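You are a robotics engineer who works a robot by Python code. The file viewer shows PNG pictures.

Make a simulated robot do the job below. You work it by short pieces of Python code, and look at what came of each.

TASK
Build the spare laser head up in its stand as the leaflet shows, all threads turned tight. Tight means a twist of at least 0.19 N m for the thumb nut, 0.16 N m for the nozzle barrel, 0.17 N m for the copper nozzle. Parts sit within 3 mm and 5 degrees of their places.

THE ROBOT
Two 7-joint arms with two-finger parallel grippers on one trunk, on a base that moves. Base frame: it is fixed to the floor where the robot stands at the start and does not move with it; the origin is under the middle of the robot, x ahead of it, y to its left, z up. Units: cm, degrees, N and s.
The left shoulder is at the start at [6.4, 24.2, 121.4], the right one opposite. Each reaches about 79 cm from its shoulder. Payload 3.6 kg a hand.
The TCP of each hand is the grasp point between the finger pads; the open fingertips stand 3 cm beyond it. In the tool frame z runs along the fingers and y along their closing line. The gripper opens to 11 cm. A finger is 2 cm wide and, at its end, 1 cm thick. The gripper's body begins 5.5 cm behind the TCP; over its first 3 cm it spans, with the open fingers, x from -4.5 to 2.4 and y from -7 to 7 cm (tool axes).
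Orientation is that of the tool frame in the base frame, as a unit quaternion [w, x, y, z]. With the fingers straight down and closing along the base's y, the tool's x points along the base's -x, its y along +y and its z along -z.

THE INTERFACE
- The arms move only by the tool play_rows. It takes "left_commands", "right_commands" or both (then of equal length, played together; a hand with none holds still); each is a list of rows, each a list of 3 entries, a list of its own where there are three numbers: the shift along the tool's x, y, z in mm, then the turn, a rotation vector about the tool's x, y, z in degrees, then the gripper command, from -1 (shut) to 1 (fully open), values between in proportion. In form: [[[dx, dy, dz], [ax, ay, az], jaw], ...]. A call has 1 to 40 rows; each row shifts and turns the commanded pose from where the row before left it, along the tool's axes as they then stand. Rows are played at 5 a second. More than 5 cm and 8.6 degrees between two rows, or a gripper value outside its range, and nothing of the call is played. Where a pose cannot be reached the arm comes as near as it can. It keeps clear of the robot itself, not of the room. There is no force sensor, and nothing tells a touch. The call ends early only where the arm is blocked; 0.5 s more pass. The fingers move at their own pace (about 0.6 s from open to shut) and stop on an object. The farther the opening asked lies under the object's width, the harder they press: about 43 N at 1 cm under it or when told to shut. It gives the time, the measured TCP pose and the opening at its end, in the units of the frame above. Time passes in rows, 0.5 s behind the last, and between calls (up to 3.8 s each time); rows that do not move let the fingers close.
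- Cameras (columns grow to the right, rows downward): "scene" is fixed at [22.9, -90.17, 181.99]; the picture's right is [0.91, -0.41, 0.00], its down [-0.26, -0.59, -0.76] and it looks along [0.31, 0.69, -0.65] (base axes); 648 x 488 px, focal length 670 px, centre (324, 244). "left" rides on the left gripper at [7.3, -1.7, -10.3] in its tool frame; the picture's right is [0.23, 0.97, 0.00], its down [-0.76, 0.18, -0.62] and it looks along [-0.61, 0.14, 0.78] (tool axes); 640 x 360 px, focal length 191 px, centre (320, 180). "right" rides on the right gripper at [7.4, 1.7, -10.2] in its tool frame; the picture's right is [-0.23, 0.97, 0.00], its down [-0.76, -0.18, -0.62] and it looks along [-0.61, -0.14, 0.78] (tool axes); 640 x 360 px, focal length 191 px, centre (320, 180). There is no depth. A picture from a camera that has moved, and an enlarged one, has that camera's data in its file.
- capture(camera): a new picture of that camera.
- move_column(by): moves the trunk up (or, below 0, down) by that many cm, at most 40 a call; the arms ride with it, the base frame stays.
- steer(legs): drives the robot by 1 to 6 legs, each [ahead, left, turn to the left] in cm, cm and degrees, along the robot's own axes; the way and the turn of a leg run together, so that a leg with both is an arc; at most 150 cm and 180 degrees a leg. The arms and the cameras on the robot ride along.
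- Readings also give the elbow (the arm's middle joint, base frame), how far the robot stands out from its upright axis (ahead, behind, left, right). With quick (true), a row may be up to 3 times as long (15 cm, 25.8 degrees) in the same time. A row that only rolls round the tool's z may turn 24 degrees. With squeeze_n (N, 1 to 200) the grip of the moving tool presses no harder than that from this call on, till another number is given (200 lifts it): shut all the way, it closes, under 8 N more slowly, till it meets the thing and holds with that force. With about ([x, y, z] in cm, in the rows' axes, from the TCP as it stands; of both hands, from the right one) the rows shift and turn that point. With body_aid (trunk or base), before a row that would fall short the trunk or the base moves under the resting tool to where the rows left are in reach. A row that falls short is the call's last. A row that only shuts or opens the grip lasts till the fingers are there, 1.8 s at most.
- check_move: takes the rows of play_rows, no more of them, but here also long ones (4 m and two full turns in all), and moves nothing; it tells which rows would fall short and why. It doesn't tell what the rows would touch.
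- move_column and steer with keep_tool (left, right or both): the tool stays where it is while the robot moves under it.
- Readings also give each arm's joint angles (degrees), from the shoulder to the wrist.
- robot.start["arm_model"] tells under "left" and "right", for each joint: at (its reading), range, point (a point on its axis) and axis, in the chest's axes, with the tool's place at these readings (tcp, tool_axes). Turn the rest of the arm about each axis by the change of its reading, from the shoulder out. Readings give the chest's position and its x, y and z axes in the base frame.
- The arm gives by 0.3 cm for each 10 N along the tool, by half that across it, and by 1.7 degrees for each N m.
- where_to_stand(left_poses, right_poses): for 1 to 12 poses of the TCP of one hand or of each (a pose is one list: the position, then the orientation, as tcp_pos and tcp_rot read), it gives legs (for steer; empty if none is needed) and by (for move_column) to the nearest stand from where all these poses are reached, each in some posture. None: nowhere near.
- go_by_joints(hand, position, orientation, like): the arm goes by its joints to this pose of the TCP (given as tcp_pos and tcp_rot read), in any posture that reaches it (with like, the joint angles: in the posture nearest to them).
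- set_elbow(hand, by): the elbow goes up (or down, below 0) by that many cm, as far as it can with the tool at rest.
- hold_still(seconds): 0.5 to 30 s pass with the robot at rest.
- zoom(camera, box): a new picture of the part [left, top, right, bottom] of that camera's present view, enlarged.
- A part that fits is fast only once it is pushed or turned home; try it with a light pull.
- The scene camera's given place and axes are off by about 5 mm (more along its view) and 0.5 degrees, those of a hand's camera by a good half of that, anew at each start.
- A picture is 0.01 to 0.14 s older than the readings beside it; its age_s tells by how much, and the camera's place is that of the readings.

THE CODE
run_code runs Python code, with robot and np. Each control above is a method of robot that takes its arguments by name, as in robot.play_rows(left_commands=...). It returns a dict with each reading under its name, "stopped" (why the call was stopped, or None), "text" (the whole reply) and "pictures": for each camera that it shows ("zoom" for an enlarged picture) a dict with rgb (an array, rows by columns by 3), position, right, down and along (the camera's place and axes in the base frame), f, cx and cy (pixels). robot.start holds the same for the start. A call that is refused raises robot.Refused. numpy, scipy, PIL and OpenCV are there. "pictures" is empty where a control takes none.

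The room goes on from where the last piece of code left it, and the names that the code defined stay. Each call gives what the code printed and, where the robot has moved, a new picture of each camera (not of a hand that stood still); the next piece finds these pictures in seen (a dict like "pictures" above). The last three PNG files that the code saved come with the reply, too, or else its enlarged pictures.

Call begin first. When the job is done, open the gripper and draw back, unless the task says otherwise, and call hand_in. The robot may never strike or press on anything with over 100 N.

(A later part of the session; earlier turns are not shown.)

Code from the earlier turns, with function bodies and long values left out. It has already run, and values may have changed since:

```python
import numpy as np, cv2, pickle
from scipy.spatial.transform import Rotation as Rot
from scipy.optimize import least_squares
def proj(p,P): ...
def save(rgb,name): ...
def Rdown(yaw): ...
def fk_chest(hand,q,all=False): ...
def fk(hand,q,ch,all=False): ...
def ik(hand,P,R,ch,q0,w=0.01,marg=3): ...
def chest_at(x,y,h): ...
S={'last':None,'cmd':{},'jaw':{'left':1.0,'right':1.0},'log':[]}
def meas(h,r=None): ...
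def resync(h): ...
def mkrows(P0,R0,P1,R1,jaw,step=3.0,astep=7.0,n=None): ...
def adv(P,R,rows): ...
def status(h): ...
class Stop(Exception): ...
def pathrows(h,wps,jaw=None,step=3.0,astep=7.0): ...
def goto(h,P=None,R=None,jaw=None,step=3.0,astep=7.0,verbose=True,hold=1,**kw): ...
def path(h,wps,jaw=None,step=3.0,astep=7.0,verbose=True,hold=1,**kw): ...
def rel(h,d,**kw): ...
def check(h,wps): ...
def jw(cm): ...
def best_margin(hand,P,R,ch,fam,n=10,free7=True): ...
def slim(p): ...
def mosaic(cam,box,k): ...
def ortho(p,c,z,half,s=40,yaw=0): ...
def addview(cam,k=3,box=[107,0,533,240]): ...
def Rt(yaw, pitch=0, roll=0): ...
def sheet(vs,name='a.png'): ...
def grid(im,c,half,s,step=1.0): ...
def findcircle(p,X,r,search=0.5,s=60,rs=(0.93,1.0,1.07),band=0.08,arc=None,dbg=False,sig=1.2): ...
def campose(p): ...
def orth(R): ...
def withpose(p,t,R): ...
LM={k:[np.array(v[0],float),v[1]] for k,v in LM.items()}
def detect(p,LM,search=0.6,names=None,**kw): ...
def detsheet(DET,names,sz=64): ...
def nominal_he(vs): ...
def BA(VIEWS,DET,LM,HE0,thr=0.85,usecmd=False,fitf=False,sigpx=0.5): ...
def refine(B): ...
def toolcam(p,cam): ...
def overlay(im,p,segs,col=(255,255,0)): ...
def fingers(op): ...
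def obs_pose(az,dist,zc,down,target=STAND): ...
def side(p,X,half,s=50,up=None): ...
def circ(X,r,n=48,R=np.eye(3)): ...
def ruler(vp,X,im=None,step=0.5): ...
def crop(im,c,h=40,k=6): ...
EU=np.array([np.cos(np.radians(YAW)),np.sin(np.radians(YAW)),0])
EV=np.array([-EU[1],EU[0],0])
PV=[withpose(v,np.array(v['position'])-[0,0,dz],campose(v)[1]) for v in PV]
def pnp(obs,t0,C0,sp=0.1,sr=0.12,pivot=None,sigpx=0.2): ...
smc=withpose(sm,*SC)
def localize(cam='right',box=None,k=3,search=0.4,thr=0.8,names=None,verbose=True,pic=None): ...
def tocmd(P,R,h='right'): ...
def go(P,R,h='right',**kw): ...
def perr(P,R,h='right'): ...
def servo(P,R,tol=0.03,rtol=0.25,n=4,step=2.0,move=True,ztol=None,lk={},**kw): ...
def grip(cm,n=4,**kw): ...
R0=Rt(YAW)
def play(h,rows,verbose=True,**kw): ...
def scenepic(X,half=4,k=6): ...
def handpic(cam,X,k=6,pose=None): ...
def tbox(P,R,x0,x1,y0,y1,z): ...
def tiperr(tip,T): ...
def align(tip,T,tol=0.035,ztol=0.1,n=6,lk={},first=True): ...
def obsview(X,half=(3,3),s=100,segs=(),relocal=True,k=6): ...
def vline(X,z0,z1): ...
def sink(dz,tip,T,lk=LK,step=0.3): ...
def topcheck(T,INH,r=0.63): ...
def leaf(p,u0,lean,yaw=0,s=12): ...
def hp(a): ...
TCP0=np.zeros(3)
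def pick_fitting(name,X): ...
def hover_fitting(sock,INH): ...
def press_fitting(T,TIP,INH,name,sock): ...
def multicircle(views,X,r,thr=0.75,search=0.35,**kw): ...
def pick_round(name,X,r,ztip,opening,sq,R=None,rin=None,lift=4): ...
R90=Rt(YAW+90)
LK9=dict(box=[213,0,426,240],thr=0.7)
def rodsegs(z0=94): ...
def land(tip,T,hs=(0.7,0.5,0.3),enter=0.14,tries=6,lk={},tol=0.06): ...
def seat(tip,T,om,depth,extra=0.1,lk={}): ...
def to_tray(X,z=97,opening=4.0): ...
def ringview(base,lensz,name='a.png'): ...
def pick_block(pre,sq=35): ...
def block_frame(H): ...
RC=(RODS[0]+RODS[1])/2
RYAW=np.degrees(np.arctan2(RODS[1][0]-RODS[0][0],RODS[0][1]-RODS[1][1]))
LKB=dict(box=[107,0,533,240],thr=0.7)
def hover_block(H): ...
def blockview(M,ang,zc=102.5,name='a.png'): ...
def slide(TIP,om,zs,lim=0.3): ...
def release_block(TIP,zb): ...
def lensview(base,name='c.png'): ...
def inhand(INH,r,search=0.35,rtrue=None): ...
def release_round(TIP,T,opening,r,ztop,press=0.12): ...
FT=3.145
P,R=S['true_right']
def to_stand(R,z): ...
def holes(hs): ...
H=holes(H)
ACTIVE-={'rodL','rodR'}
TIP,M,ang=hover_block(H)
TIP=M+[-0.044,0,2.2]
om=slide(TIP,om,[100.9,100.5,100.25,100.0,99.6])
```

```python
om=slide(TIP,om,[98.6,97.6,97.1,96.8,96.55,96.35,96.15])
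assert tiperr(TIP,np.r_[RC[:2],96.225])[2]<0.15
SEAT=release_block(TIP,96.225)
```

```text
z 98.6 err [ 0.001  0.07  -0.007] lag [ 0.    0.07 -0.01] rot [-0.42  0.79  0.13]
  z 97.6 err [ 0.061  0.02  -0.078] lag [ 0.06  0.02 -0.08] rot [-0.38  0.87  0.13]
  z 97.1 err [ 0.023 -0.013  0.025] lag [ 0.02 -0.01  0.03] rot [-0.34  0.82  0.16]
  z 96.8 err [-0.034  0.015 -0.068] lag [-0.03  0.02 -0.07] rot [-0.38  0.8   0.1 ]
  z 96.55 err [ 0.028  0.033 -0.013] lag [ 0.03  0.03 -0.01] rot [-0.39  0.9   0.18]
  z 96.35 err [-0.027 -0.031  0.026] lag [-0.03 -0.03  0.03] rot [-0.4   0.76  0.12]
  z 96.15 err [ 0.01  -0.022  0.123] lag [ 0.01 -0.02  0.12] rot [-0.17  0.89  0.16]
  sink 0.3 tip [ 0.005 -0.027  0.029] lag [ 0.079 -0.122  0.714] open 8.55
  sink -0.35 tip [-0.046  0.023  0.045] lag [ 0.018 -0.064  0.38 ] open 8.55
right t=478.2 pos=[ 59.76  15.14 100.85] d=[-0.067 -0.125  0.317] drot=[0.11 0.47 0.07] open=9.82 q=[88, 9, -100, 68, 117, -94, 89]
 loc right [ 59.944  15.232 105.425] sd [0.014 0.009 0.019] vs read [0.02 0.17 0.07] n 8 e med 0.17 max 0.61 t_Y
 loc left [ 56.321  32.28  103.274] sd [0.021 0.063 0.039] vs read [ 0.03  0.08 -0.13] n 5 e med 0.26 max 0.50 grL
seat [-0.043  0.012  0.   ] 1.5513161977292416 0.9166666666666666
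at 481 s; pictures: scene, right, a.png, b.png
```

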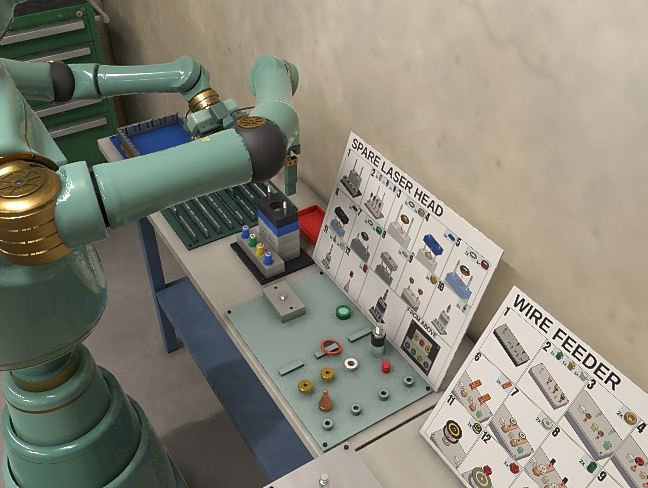

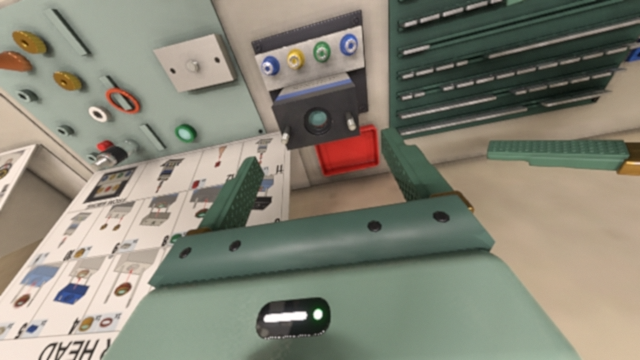

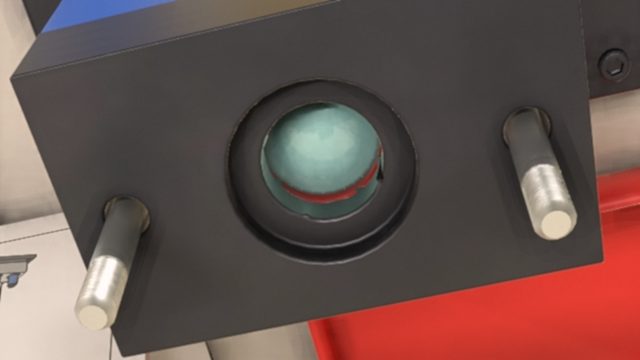

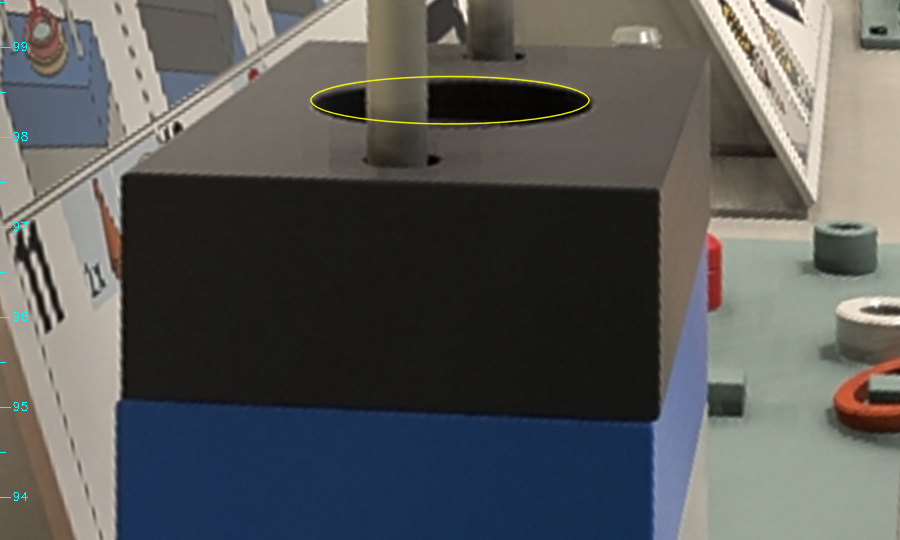

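```python
SEAT2=np.r_[SEAT[:2],98.425]
to_tray(LM['glens'][0],opening=4)
INH=pick_round('glens',LM['glens'][0],1.5,87.0,3.9,25)
TIP=INH+[0,0,1.31]
to_stand(R90,105)
localize(**LK9);h,h2,d=inhand(INH,1.5,rtrue=1.503)
```

```text
right t=484.4 pos=[63.95 -8.51 97.24] d=[-0.116 -0.155  0.24 ] drot=[0.11 0.12 0.24] open=4.00 q=[83, 42, -97, 81, 110, -89, 68]
 loc right [64.017 -8.589 97.304] sd [0.016 0.011 0.021] vs read [ 0.07 -0.08  0.06] n 4 e med 0.14 max 0.32 c_y
 loc right [64.03  -8.221 92.487] sd [0.014 0.009 0.018] vs read [ 0.05  0.07 -0.07] n 2 e med 0.01 max 0.02 cer
found [64.068 -8.359 87.746] 1.498508335818781 1.0
  tip err [-0.039  0.138  0.342]
  tip err [ 0.066 -0.032 -0.093]
 loc right [64.107 -8.358 90.386] sd [0.023 0.057 0.058] vs read [-0.01  0.05 -0.05] n 1 e med 0.01 max 0.01 cer
  tip err [0.039 0.001 0.241]
  tip err [ 0.052 -0.09  -0.113]
  tip err [ 0.006 -0.056 -0.068]
right t=491.9 pos=[63.96 -8.29 90.15] d=[-0.129 -0.075  0.342] drot=[0.11 0.12 0.24] open=2.88 q=[74, 38, -97, 72, 103, -80, 62]
 loc right [64.052 -8.277 90.162] sd [0.024 0.057 0.057] vs read [0.09 0.01 0.01] n 1 e med 0.01 max 0.01 cer
in hand [-0.049 -0.032  2.416] 1.516823844304585 0.7222222222222222
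right t=493.6 pos=[64.07 -8.41 94.13] d=[-0.019 -0.195  0.322] drot=[0.1  0.24 0.24] open=2.88 q=[79, 40, -96, 77, 107, -86, 65]
 loc right [64.074 -8.406 94.129] sd [0.015 0.023 0.041] vs read [ 0.  0. -0.] n 2 e med 0.03 max 0.03 c_y
in hand [-0.051 -0.028  2.416] 1.5057191947739306 0.7222222222222222
right t=503.7 pos=[ 59.71  14.96 108.28] d=[-0.085 -0.191  0.28 ] drot=[ 0.31  0.18 -0.04] open=2.88 q=[90, 12, -88, 73, 121, -109, 8]
 loc right [ 59.798  14.982 108.365] sd [0.026 0.025 0.032] vs read [0.09 0.02 0.09] n 4 e med 0.18 max 0.67 t_Y
  tip err [ 0.003 -0.169  0.865]
  tip err [-0.075  0.075  0.028]
right t=506.1 pos=[ 59.71  15.2  104.75] d=[-0.082 -0.12   0.143] drot=[ 0.23  0.26 -0.04] open=2.88 q=[86, 11, -88, 72, 116, -106, 6]
 loc right [ 59.695  15.196 104.891] sd [0.009 0.019 0.017] vs read [-0.02 -0.    0.14] n 5 e med 0.19 max 0.87 t_Y
  in hand [-0.052 -0.034  2.416] r 1.524 inl 0.72 scaled [ 0.055 -0.008  2.241]
at 506 s; pictures: scene, right, a.png, b.png
```

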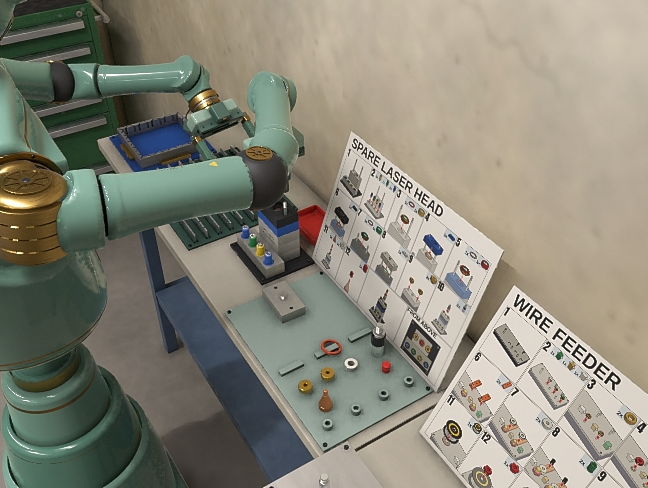

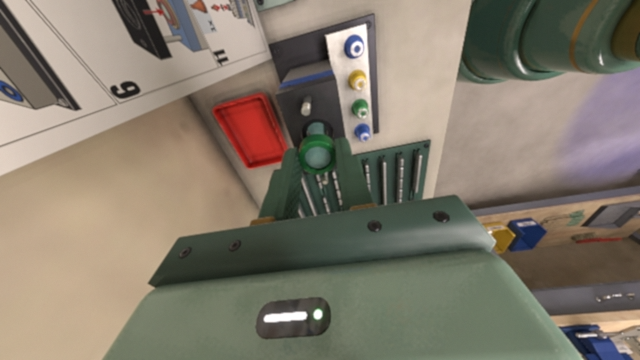

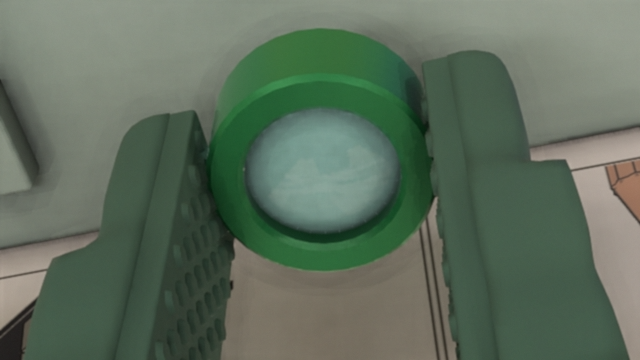

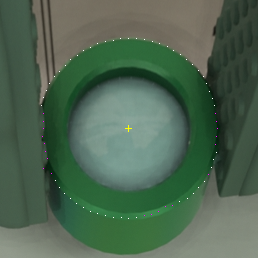

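```python
INH=np.array([-0.005,-0.02,2.34]);TIP=INH+[0,0,1.31]
align(TIP,SEAT2+[0,0,0.7],lk=LK9,tol=0.06,ztol=0.2,n=3,first=False)
lensview(SEAT2)
```

```text
tip err [-0.05   0.056  2.116]
  tip err [0.165 0.035 0.021]
  tip err [-0.005  0.023  0.09 ]
 loc left [ 56.302  32.245 103.274] sd [0.021 0.063 0.038] vs read [ 0.01  0.06 -0.13] n 5 e med 0.26 max 0.67 grL
at 508 s; pictures: scene, right, c.png
```

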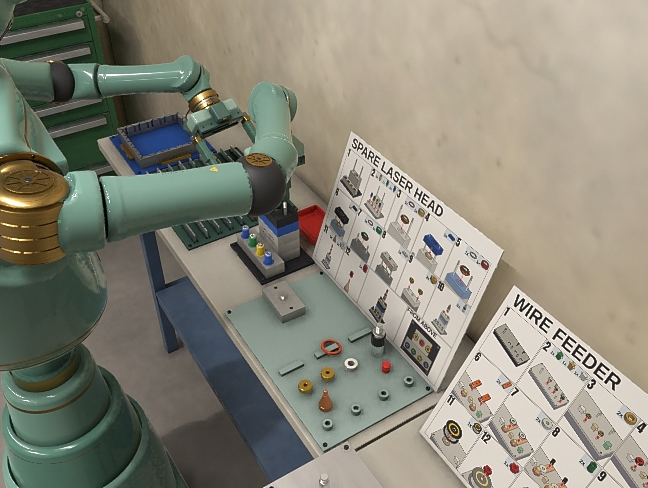

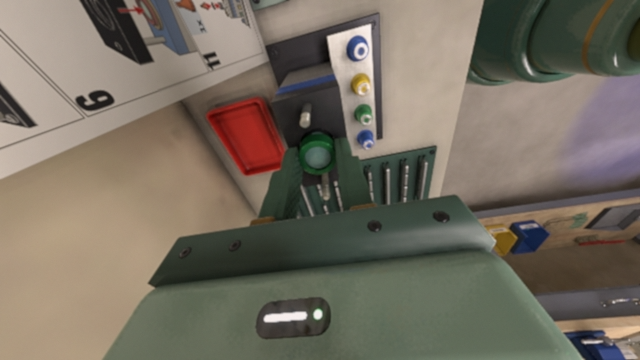

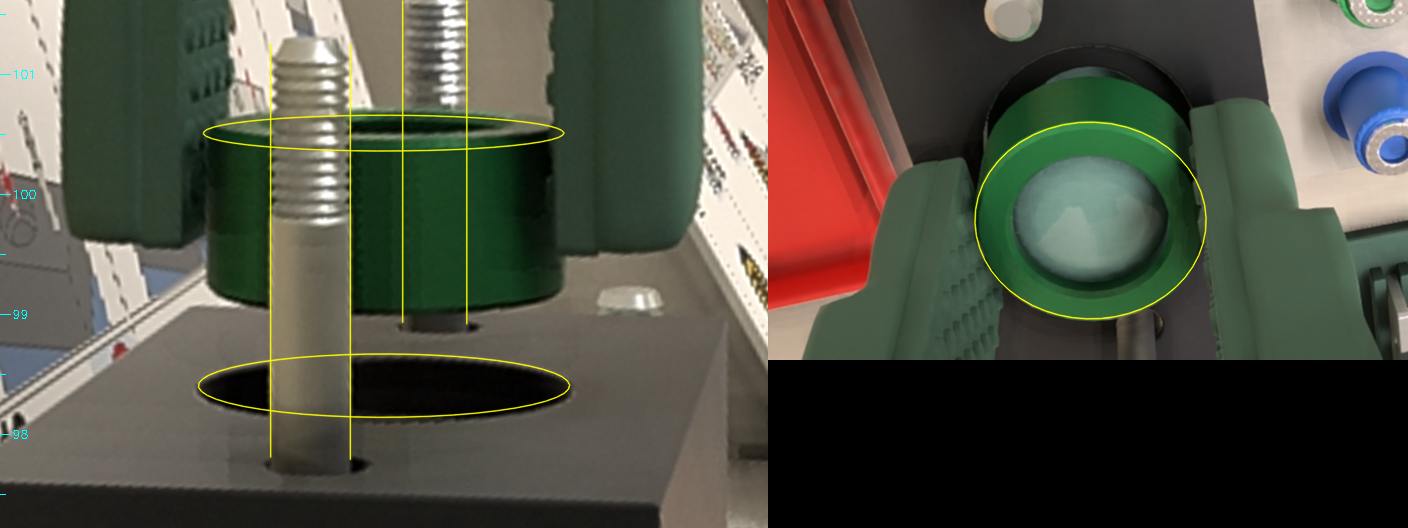

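```python
om=land(TIP,SEAT2,hs=(0.5,0.3),enter=0.16,lk=LK9)
seat(TIP,SEAT2,om,0.44,0.08,lk=LK9)
lensview(SEAT2,'b.png')
assert tiperr(TIP,SEAT2)[2]<-0.35
LT=release_round(TIP,SEAT2,3.9,1.5,0.84,press=0)
```

```text
h 0.5 err [ 0.004 -0.039  0.434]
  h 0.3 err [-0.041  0.028  0.269]
  try 0 err [-0.066  0.041 -0.193] lag [-0.07  0.04 -0.03]
  seat 0.34 err [-0.045  0.001 -0.372] lag [-0.04  0.   -0.03]
  seat 0.52 err [-0.055  0.007 -0.456] lag [-0.05  0.01  0.06]
 loc left [ 56.335  32.291 103.298] sd [0.023 0.062 0.041] vs read [ 0.04  0.08 -0.08] n 4 e med 0.12 max 0.85 grL
right t=515.2 pos=[ 59.68  15.06 101.53] d=[-0.013 -0.16   0.329] drot=[ 0.24  0.1  -0.04] open=3.85 q=[82, 11, -89, 71, 112, -103, 4]
 loc right [ 59.712  15.076 104.005] sd [0.008 0.017 0.015] vs read [ 0.04  0.1  -0.07] n 5 e med 0.15 max 0.55 t_Y
placed [-0.042 -0.04   0.84 ] 1.510294140591028 0.9722222222222222
 loc left [ 56.33   32.25  103.307] sd [0.023 0.062 0.041] vs read [ 0.04  0.06 -0.09] n 4 e med 0.24 max 1.06 grL
at 518 s; pictures: scene, right, b.png, a.png
```

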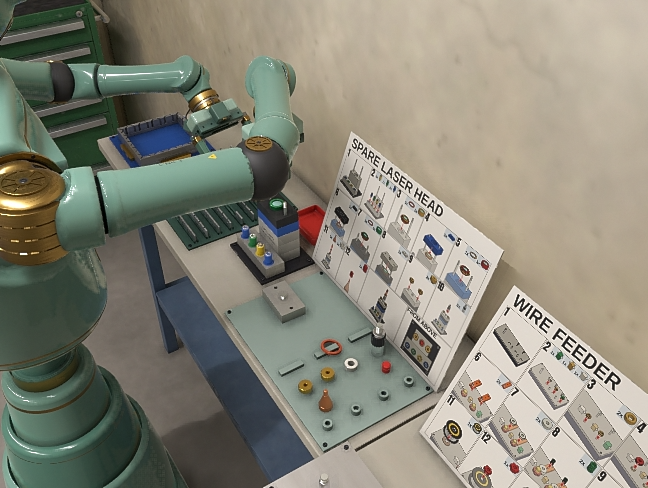

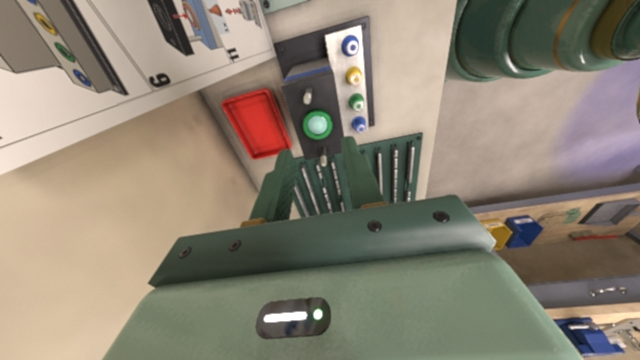

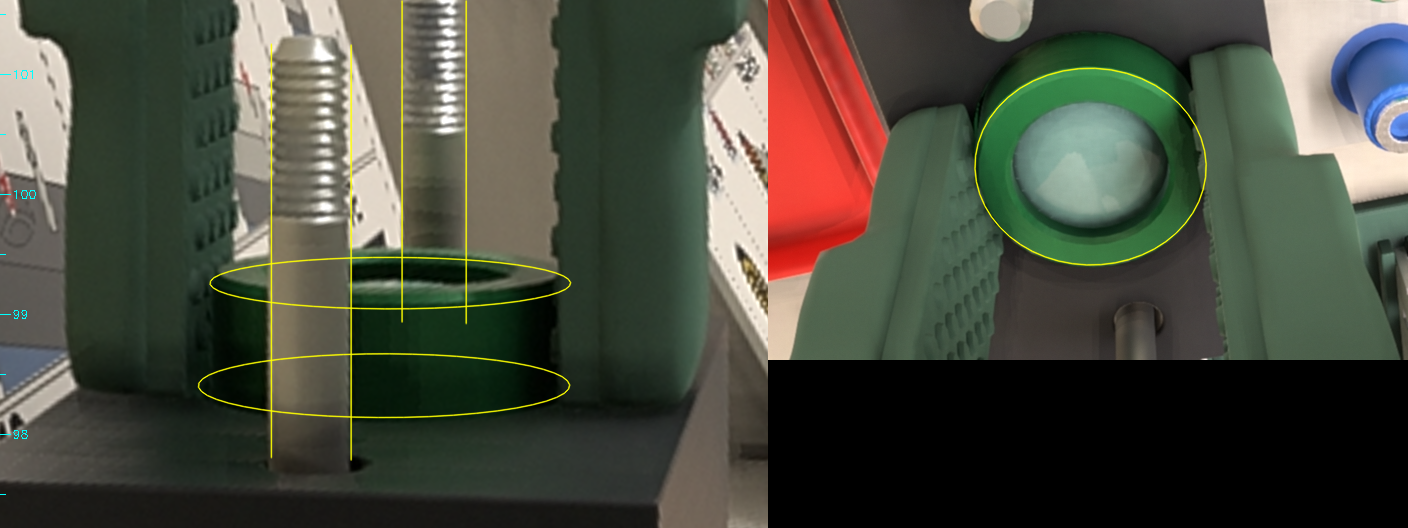

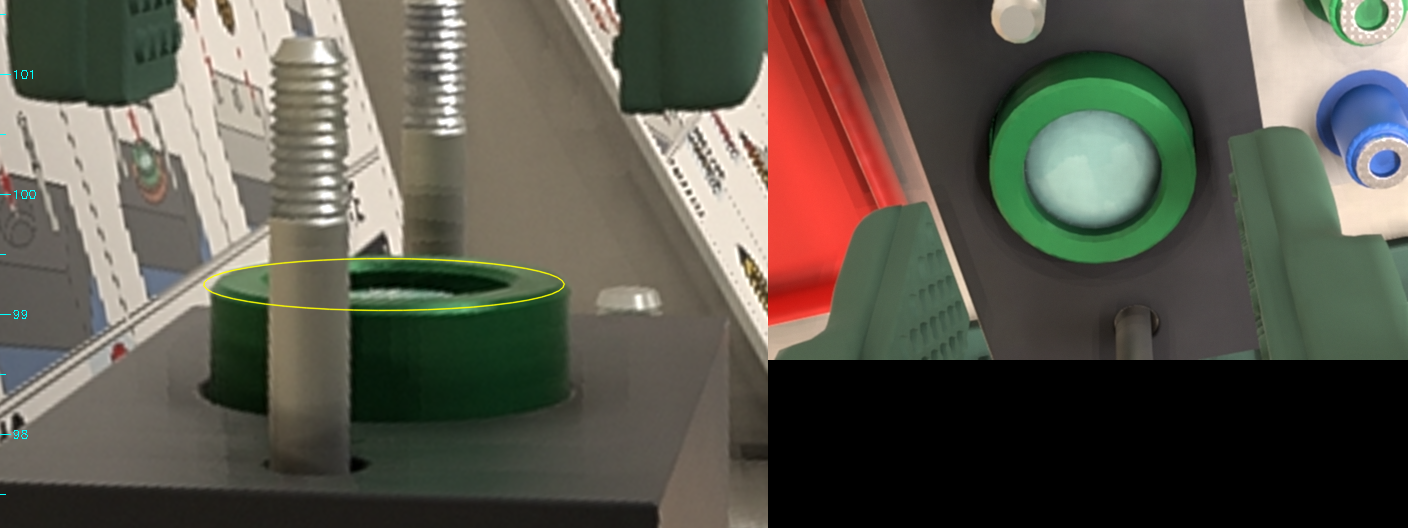

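```python
X=np.array([58.2,-15.3,87.1])
to_tray(X,z=96,opening=5);vnow=handpic('right',X,k=5)
def orange_hull(p,X):
    uv=proj(p,X);rad=p['f']*3.0/((X-p['position'])@p['along'])*1.5
    H_,W_=p['rgb'].shape[:2]
    im=p['rgb'].astype(float);m=((im[...,0]-im[...,1])>0.42*im[...,0])&(im[...,0]>60)
    n,lab,stt,cen=cv2.connectedComponentsWithStats(m.astype(np.uint8))
    best=min([(np.linalg.norm(cen[i]-uv),i) for i in range(1,n) if stt[i,4]>300],default=None)
    if best is None or best[0]>12:return None
    i=best[1];x,y,w,h,_=stt[i]
    if x<2 or y<2 or x+w>W_-2 or y+h>H_-2:return None
    pts=np.argwhere(lab==i)[:,::-1]+0.5
    return pts
dirs=np.c_[np.cos(np.linspace(0,2*np.pi,24,endpoint=False)),np.sin(np.linspace(0,2*np.pi,24,endpoint=False))]
data=[]
for p in PV[:13]+[smc,vnow]:
    pts=orange_hull(p,X)
    if pts is not None:data.append((p,(pts@dirs.T).max(0)+0.4))
def ringmodel(x):
    Rr=Rot.from_rotvec(np.radians(x[3])*EU+np.radians(x[4])*EV).as_matrix()
    return np.vstack([circ(x[:3]+Rr[:,2]*s_*0.19,x[5],96,Rr) for s_ in(1,-1)]),Rr
def f(x):
    Pm,_=ringmodel(x);return np.concatenate([(proj(p,Pm)@dirs.T).max(0)-h for p,h in data])
so=least_squares(f,np.r_[X,0,13,2.0],loss='cauchy',f_scale=0.6);print(len(data),so.x,np.median(np.abs(so.fun)))
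RING=so.x;Pm,Rr=ringmodel(RING)
save(overlay(vnow['rgb'],vnow,[Pm[:97],Pm[97:]]),'a.png');print('lowest',Pm[:,2].min())
```

```text
right t=522.8 pos=[ 58.09 -15.49  96.45] d=[-0.11 -0.19  0.45] drot=[0.33 0.14 0.11] open=4.98 q=[83, 58, -101, 97, 106, -84, 67]
 loc right [ 58.146 -15.479  96.37 ] sd [0.007 0.009 0.004] vs read [ 0.06  0.01 -0.08] n 7 e med 0.09 max 0.43 cer
14 [ 58.168 -15.489  87.083  -1.262  13.943   1.996] 0.20329105600109187
lowest 86.41564460055119
at 523 s; pictures: scene, right, a.png
```

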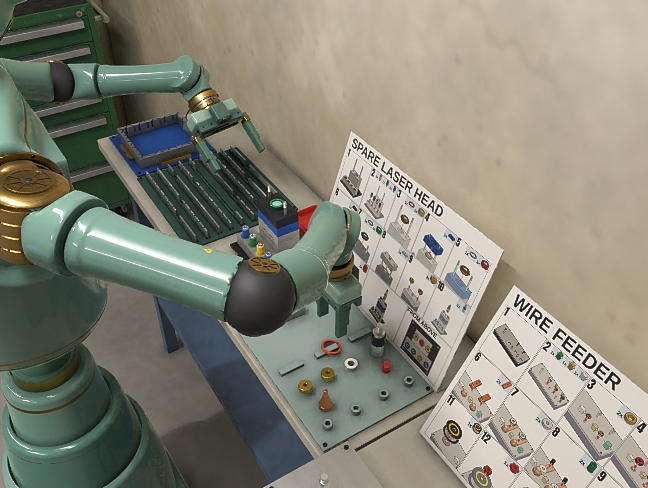

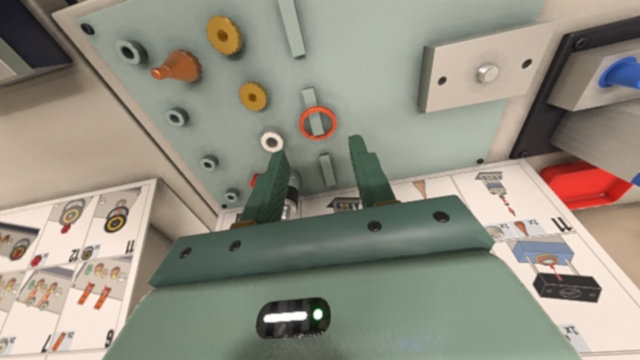

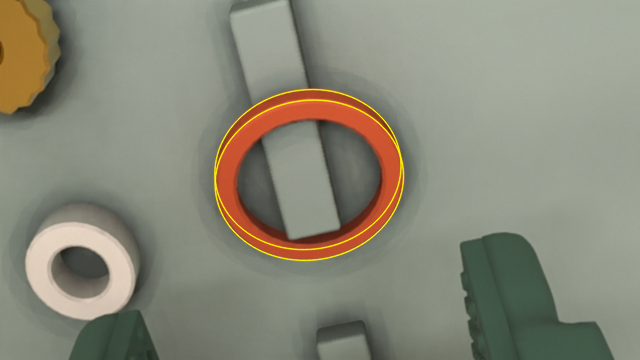

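```python
P,R=S['true_right']
sp=scenepic(P+[0,0,5],k=4)
save(overlay(sp['rgb'],sp,[tbox(P,R,-2.4,2.4,-7,7,-5.5),tbox(P,R,-4.5,2.4,-7,7,-8.5)]),'a.png')
localize('left',names=['t_B1','t_G','t_B2','t_Y','grL'],thr=0.6,box=[213,0,373,180])
p=handpic('left',P+[0,0,6],k=4);vp=side(p,P+[0,0,6],(9,10),35);save(ruler(vp,P),'b.png')
pl=scenepic(S['true_left'][0]+[0,6,4],k=4);save(pl['rgb'],'c.png')
```

```text
loc left [ 56.271  32.263 103.29 ] sd [0.026 0.067 0.04 ] vs read [-0.02  0.07 -0.12] n 4 e med 0.18 max 0.82 grL
at 523 s; pictures: a.png, b.png, c.png
```

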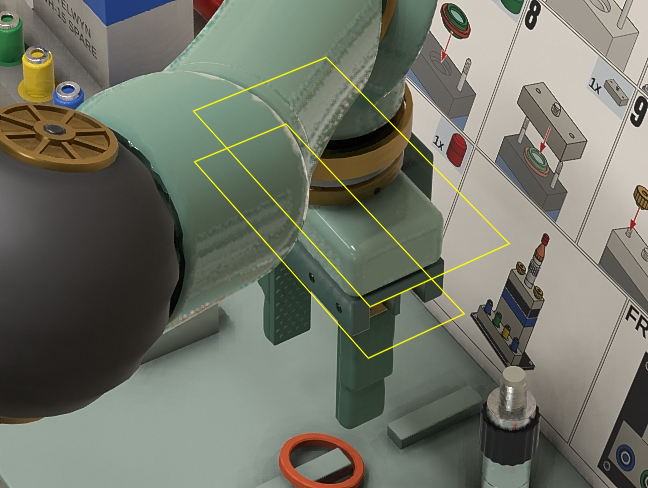

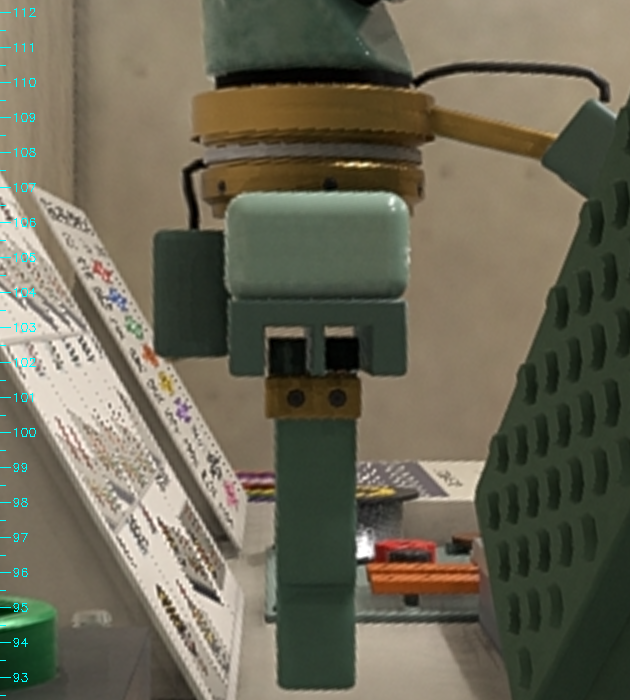

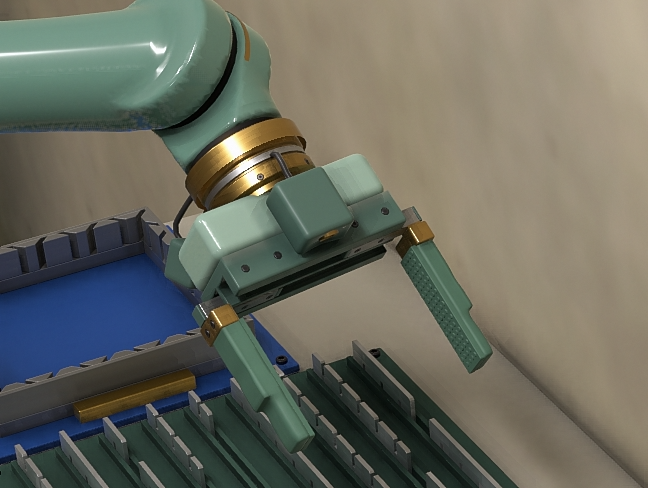

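```python
Rring=Rr@R0;n_=Rr[:,2];Cr=RING[:3].copy()
HC=np.array([0,0,FT-0.28])   # ring centre in the hand
Pg=Cr-Rring@HC
goto('right',tocmd(Pg+n_*3,Rring)[0],Rring,jaw=jw(4.8),step=1.0,astep=4,hold=3)
P,R=localize();print('rot',perr(P,Rring)[1])
align(HC,Cr+n_*1.2,tol=0.08,ztol=0.2,first=False)
align(HC,Cr+n_*0.1,tol=0.06,ztol=0.1,first=False,n=3)
align(HC,Cr,tol=0.06,ztol=0.07,first=False,n=4)
P,R=S['true_right'];p=handpic('right',Cr);save(overlay(p['rgb'],p,[Pm[:97],Pm[97:]]),'a.png')
grip(None,7,squeeze_n=25);P,R=localize()
p=handpic('right',Cr);save(p['rgb'],'b.png')
rel('right',n_*1.5,step=0.4,hold=0,verbose=False);rel('right',[0,0,2.5],step=0.8,hold=2)
goto('right',None,R0,astep=3,hold=2)
localize();INH=HC-[0,0,0.21];h,h2,d=inhand(INH,2.012);save(np.hstack([d['im'][:300],handpic('right',S['true_right'][0]+S['true_right'][1]@INH)['rgb'][30:330]]),'c.png')
```

```text
right t=524.3 pos=[ 59.59 -15.07  92.83] d=[-0.013 -0.081  0.427] drot=[-0.1   0.3  -0.05] open=4.80 q=[81, 45, -105, 76, 121, -92, 60]
 loc right [ 59.593 -15.029  92.702] sd [0.004 0.007 0.006] vs read [ 0.    0.04 -0.13] n 7 e med 0.18 max 0.59 cer
rot [ 0.022  0.225 -0.009]
  tip err [0.457 0.238 1.678]
  tip err [ 0.004 -0.02  -0.147]
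  tip err [0.263 0.041 0.92 ]
  tip err [0.015 0.036 0.057]
  tip err [0.039 0.041 0.154]
  tip err [-0.091 -0.022 -0.012]
  tip err [-0.084 -0.024 -0.008]
  tip err [-0.036 -0.017  0.048]
right t=531.0 pos=[ 58.81 -15.39  89.85] d=[-0.163 -0.115  0.185] drot=[-0.1   0.3  -0.05] open=3.87 q=[78, 45, -104, 74, 118, -89, 58]
 loc right [ 58.859 -15.318  89.895] sd [0.003 0.006 0.005] vs read [0.05 0.07 0.05] n 5 e med 0.15 max 0.46 cer
right t=533.5 pos=[ 59.16 -15.22  94.01] d=[-0.167 -0.028  0.39 ] drot=[-0.1   0.3  -0.05] open=3.87 q=[82, 47, -104, 78, 122, -94, 61]
right t=535.3 pos=[ 59.15 -15.29  94.02] d=[-0.177 -0.098  0.4  ] drot=[-0.01  0.11  0.  ] open=3.87 q=[81, 55, -102, 92, 104, -80, 64]
 loc right [ 59.246 -15.305  93.918] sd [0.006 0.013 0.007] vs read [ 0.1  -0.01 -0.1 ] n 6 e med 0.21 max 2.97 nut1
  in hand [ 0.042 -0.017  2.655] r 2.008 inl 0.67 scaled [ 0.028 -0.021  2.678]
at 535 s; pictures: scene, right, a.png, b.png, c.png
```

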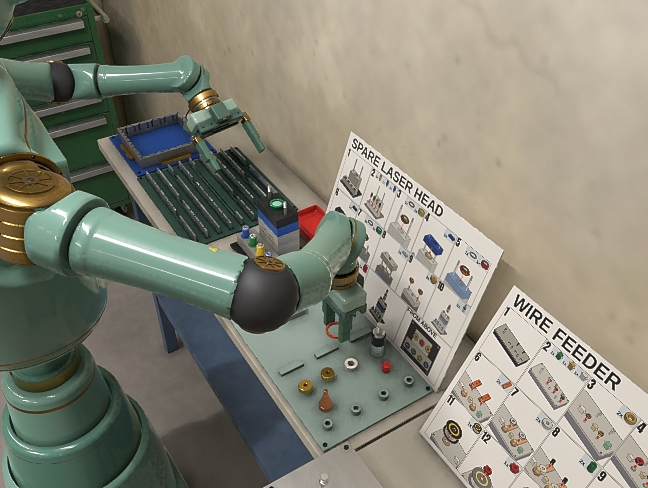

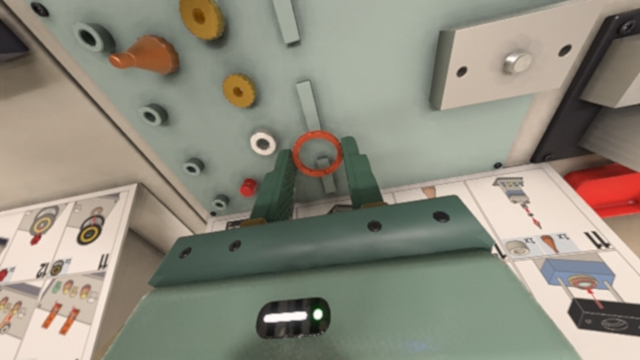

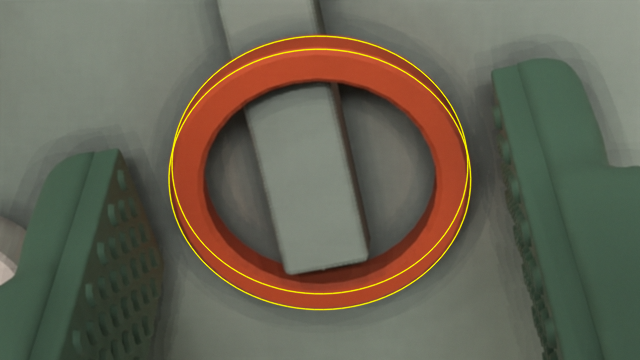

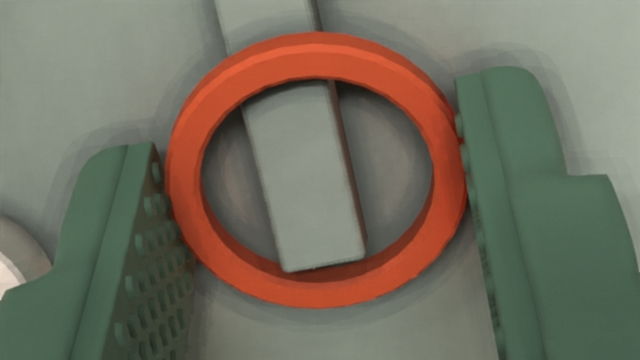

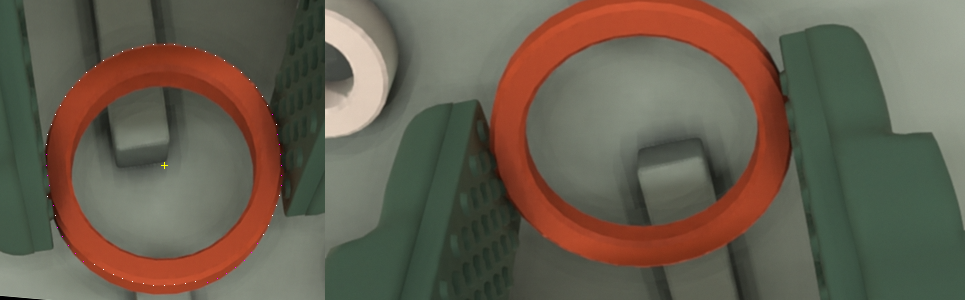

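```python
INH=np.array([0.035,-0.018,2.665]);TIP=INH+[0,0,0.42]
ACTIVE.discard('nut1')
to_stand(R90,104.5)
localize(**LK9);inhand(INH,2.012)
align(TIP,LT+[0,0,0.6],lk=LK9,tol=0.05,ztol=0.2,n=3,first=False)
ringview(SEAT2,0.84)
```

```text
right t=545.4 pos=[ 59.8   15.01 108.38] d=[ 0.005 -0.141  0.38 ] drot=[0.16 0.01 0.12] open=3.87 q=[93, 11, -92, 73, 123, -106, 7]
 loc right [ 59.806  15.115 108.476] sd [0.026 0.025 0.033] vs read [0.01 0.11 0.1 ] n 4 e med 0.21 max 0.67 t_Y
  tip err [ 0.011 -0.036  0.976]
right t=547.3 pos=[ 59.84  15.22 104.41] d=[0.045 0.069 0.386] drot=[0.16 0.01 0.12] open=3.87 q=[88, 11, -93, 71, 118, -102, 4]
 loc right [ 59.844  15.21  104.46 ] sd [0.008 0.017 0.016] vs read [ 0.   -0.01  0.05] n 5 e med 0.14 max 0.91 t_Y
  in hand [ 0.031 -0.023  2.665] r 2.018 inl 0.65 scaled [ 0.053 -0.018  2.627]
  tip err [0.156 0.065 1.51 ]
  tip err [-0.067 -0.041  0.014]
  tip err [ 0.022  0.001 -0.017]
 loc left [ 56.33   32.256 103.306] sd [0.023 0.062 0.041] vs read [ 0.04  0.07 -0.09] n 4 e med 0.20 max 0.96 grL
at 550 s; pictures: scene, right, a.png
```

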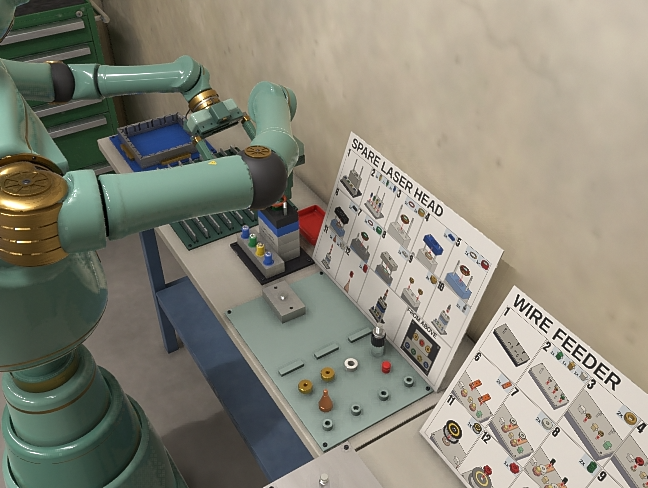

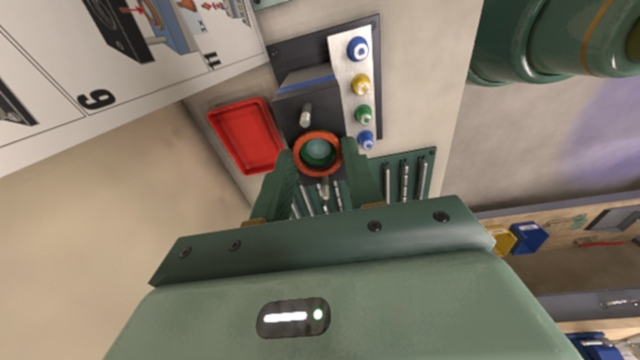

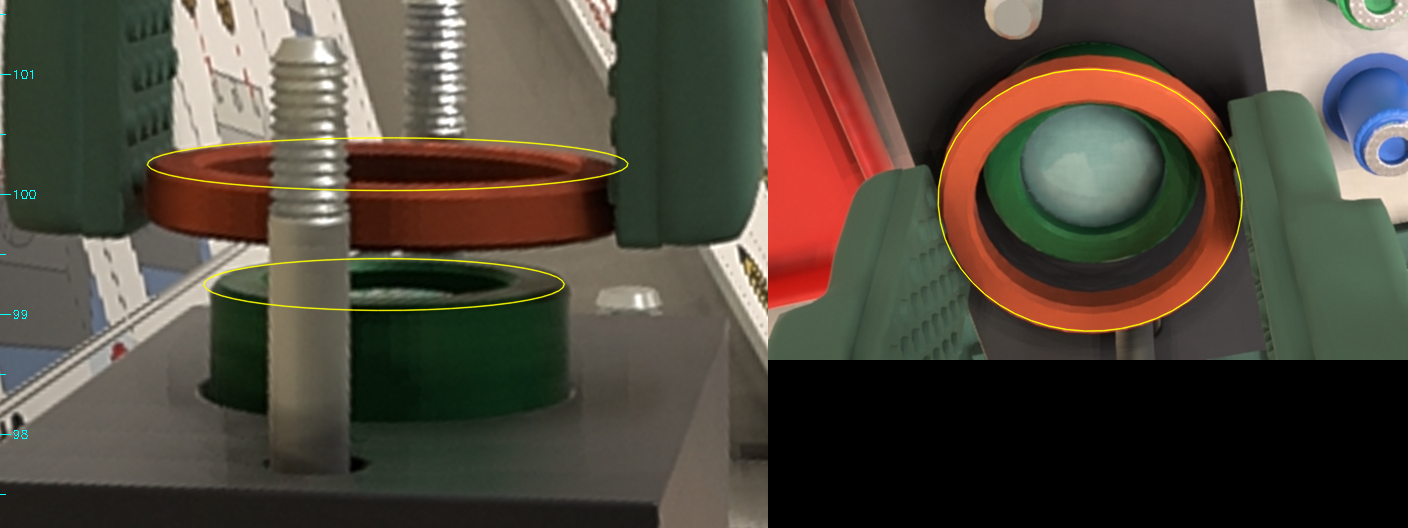

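```python
om=land(TIP,LT,hs=(0.45,0.3,0.15),enter=0.2,lk=LK9,tol=0.08)
ringview(SEAT2,0.84,'a.png')
```

```text
h 0.45 err [-0.009  0.067  0.448]
  h 0.3 err [ 0.007 -0.015  0.293]
  h 0.15 err [-0.023 -0.028  0.091]
  try 0 err [-0.075  0.023 -0.18 ] lag [-0.08  0.02  0.02]
 loc left [ 56.331  32.259 103.304] sd [0.023 0.062 0.041] vs read [ 0.03  0.07 -0.1 ] n 4 e med 0.21 max 0.96 grL
at 554 s; pictures: scene, right, a.png
```

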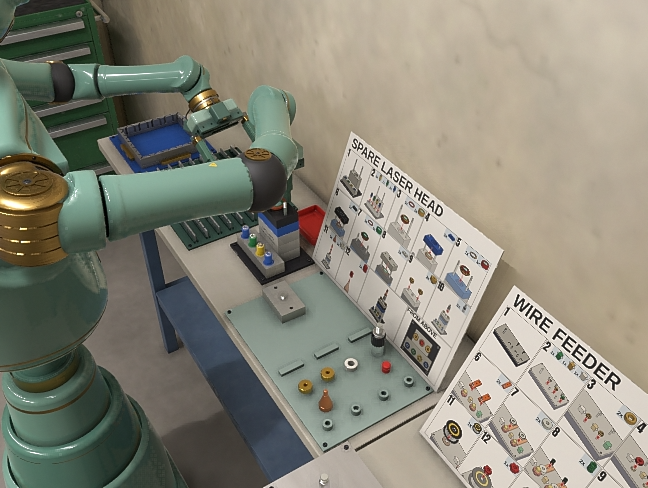

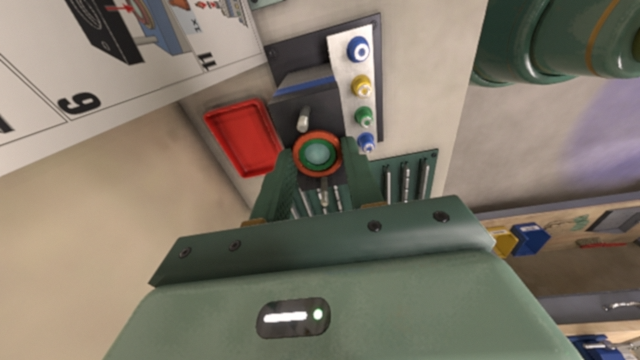

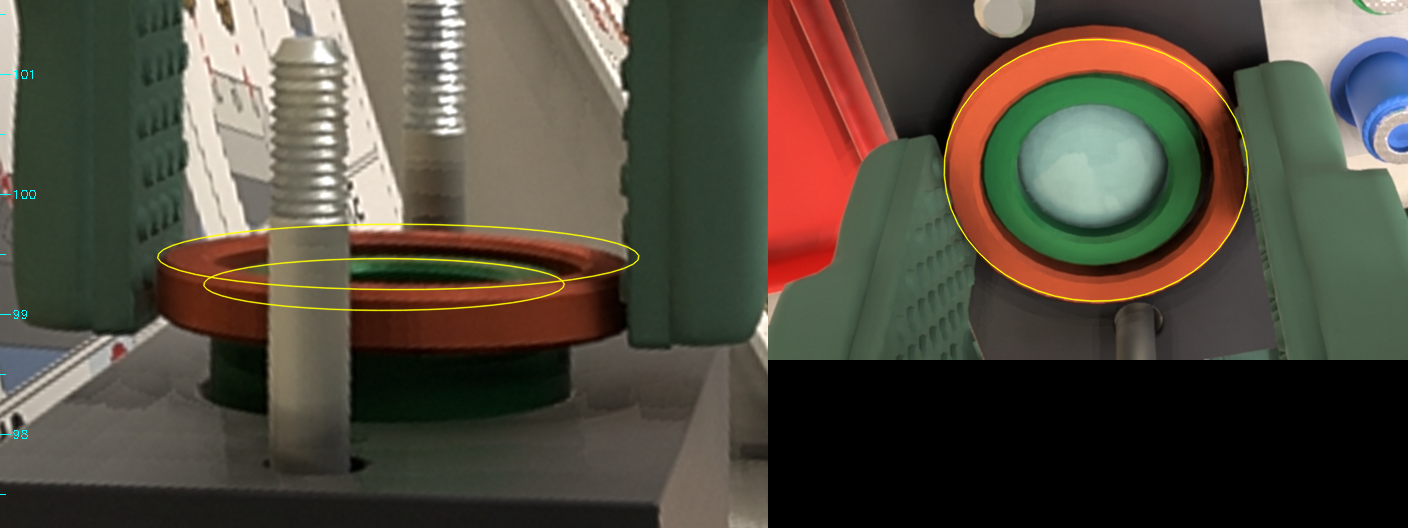

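```python
om=om+[-0.03,0.01,0]
LTc=np.r_[(LT[:2]+2*RC[:2])/3,LT[2]]
seat(TIP,LTc,om,0.62,0.14,lk=LK9)
release_round(TIP,np.r_[RC[:2],SEAT2[2]],4.9,2.005,0.42,press=0);
```

```text
seat 0.52 err [-0.043  0.04  -0.471] lag [-0.04  0.04  0.05]
  seat 0.76 err [ 0.02  -0.037 -0.693] lag [ 0.02 -0.04  0.07]
right t=557.6 pos=[ 59.74  15.06 101.63] d=[-0.034 -0.066  0.465] drot=[ 0.09 -0.08  0.12] open=4.82 q=[85, 10, -93, 70, 114, -100, 3]
 loc right [ 59.777  15.19  104.051] sd [0.008 0.019 0.017] vs read [-0.06  0.02  0.03] n 4 e med 0.09 max 1.07 t_Y
placed [0.089 0.041 0.42 ] 2.019193854743965 0.9027777777777778
 loc left [ 56.324  32.279 103.275] sd [0.021 0.062 0.038] vs read [ 0.03  0.08 -0.11] n 5 e med 0.22 max 0.49 grL
at 560 s; pictures: scene, right, a.png
```

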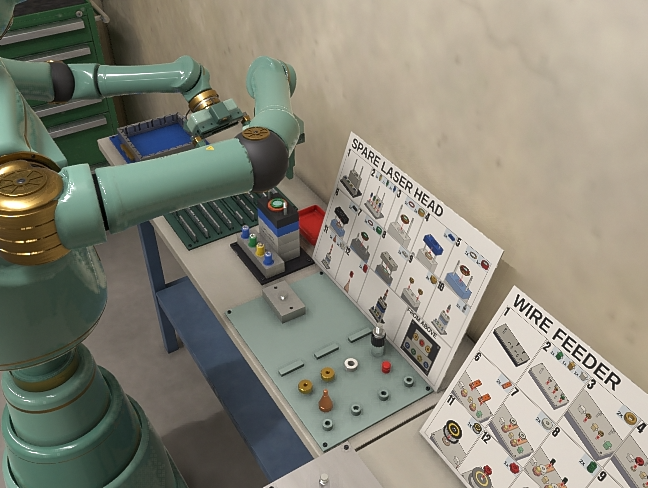

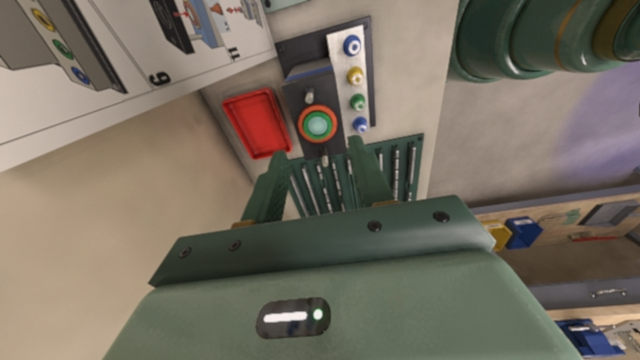

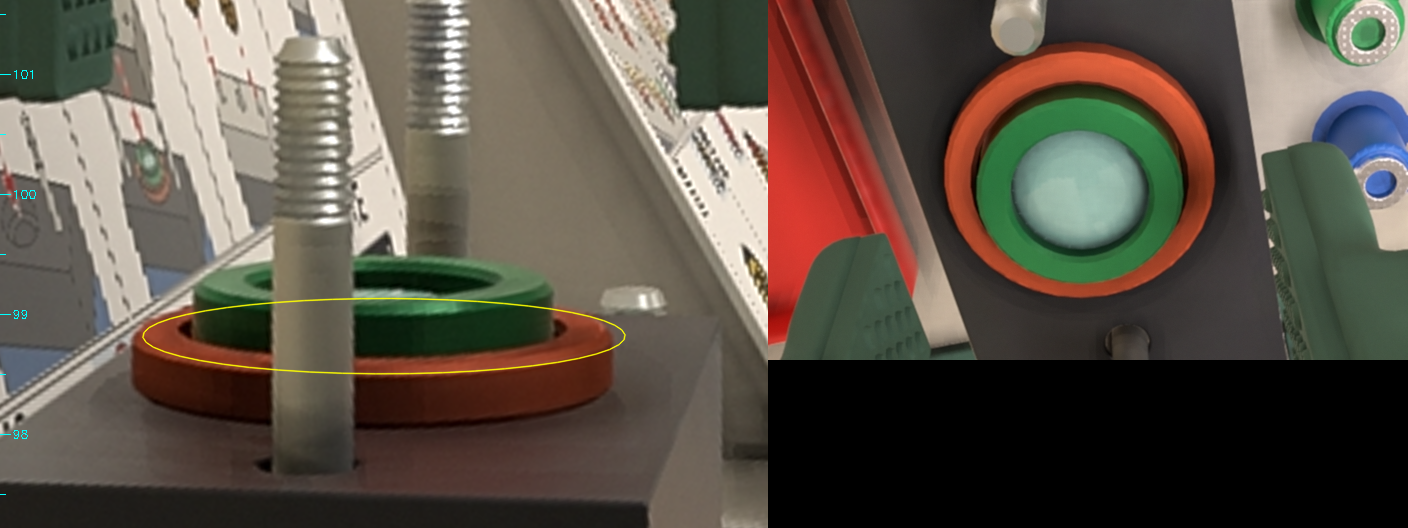

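```python
def tryloc(**kw):
    try: return localize(**kw)
    except Stop:
        P,R=meas('right');S['true_right']=(P,R);print(' no landmarks: reading used');return P,R
pre='gr';A,Bq=LM['grL'][0].copy(),LM['grR'][0].copy();C=(A+Bq)/2
yaw=np.degrees(np.arctan2(Bq[0]-A[0],A[1]-Bq[1]));R=Rt(yaw);Z=86.85+FT
path('right',[([56,4,108],None),([55,0,105],R),([C[0],C[1],99],R),([C[0],C[1],94],R)],jaw=jw(9.6),hold=3)
localize();align(TCP0,[C[0],C[1],92.8],tol=0.1,first=False,ztol=0.3)
rel('right',[0,0,-(S['true_right'][0][2]-Z-0.1)],step=0.7,hold=3,verbose=False)
align(TCP0,[C[0],C[1],Z],tol=0.07,n=4,ztol=0.1)
ACTIVE-={'grL','grR'}
grip(None,8,squeeze_n=43);P,Rr=tryloc()
H=holes([Rr.T@(A-P),Rr.T@(Bq-P)])
rel('right',[0,0,1.5],step=0.4,hold=0,verbose=False);rel('right',[0,0,4.5],hold=2,step=0.8)
tryloc();H=holes(H)
ACTIVE-={'rodL','rodR'}
path('right',[([54.5,-1,108],R0),([57,6,108],R0)],step=1.5,verbose=False)
def hover_block(H):
    M,ang=block_frame(H);TIP=M+[0,0,2.2];R=Rt(RYAW-ang)
    path('right',[([RC[0],RC[1],108],R)],hold=3,step=1.5)
    P,Rr=localize(**LKB);a=perr(P,R)[1];print('rot err',a)
    align(TIP,RC+[0,0,0.8],tol=0.05,ztol=0.2,n=4,first=False,lk=LKB)
    return TIP,M,ang
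TIP,M,ang=hover_block(H);H2=holes(H)
blockview(M,ang,name='b.png')
```

```text
right t=565.2 pos=[54.31 -1.19 94.39] d=[ 0.007 -0.078  0.39 ] drot=[ 0.11  0.12 -0.09] open=9.59 q=[87, 38, -111, 100, 102, -78, 91]
 loc right [54.283 -1.127 94.441] sd [0.009 0.007 0.007] vs read [-0.03  0.06  0.05] n 4 e med 0.31 max 0.45 grL
  tip err [-0.02  -0.015  1.641]
  tip err [-0.031  0.063  0.048]
 loc right [54.302 -1.047 89.935] sd [0.006 0.007 0.008] vs read [ 0.02  0.04 -0.1 ] n 3 e med 0.09 max 0.93 grL
  tip err [-0.001  0.065 -0.06 ]
right t=569.8 pos=[54.3  -1.1  90.06] d=[-0.023 -0.003  0.454] drot=[ 0.11  0.01 -0.09] open=8.53 q=[82, 36, -111, 95, 97, -74, 89]
 loc right [54.303 -1.076 89.947] sd [0.012 0.023 0.012] vs read [ 0.    0.02 -0.11] n 2 e med 0.01 max 0.01 cer
  hole [-0.022  3.293  1.334] 0.36503525466458925 1.0
  hole [-0.032 -3.29   1.32 ] 0.3634299092163722 1.0
right t=572.6 pos=[54.23 -1.14 96.02] d=[-0.093 -0.043  0.414] drot=[ 0.11  0.12 -0.21] open=8.53 q=[89, 39, -110, 102, 104, -80, 92]
 loc right [54.23 -1.14 95.92] sd [0.011 0.03  0.013] vs read [-0.   0.  -0.1] n 2 e med 0.03 max 0.03 cer
  hole [-0.022  3.293  1.334] 0.36431938894213195 1.0
  hole [-0.033 -3.29   1.32 ] 0.36241719251458987 1.0
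block centre [-0.068 -0.008  1.388] yaw in hand 0.10157318899045525
right t=578.1 pos=[ 59.81  15.3  108.38] d=[0.013 0.149 0.38 ] drot=[ 0.11  0.12 -0.19] open=8.53 q=[100, 10, -104, 72, 129, -95, 92]
 loc right [ 59.803  15.309 108.486] sd [0.025 0.026 0.03 ] vs read [-0.01  0.01  0.11] n 4 e med 0.21 max 0.69 t_Y
rot err [ 0.105  0.137 -0.25 ]
  tip err [0.066 0.166 2.468]
  tip err [ 0.014 -0.03  -0.028]
  hole [0.184 3.254 1.334] 0.3526402760700688 1.0
  hole [ 0.182 -3.148  1.321] 0.35083846483953 1.0
 loc left [ 56.345  32.25  103.324] sd [0.026 0.063 0.042] vs read [ 0.04  0.05 -0.07] n 3 e med 0.19 max 0.23 t_B1
holes vs rods [array([ 0.029, -0.028,  0.676]), array([-0.   , -0.032,  0.667])]
at 579 s; pictures: scene, right, b.png
```

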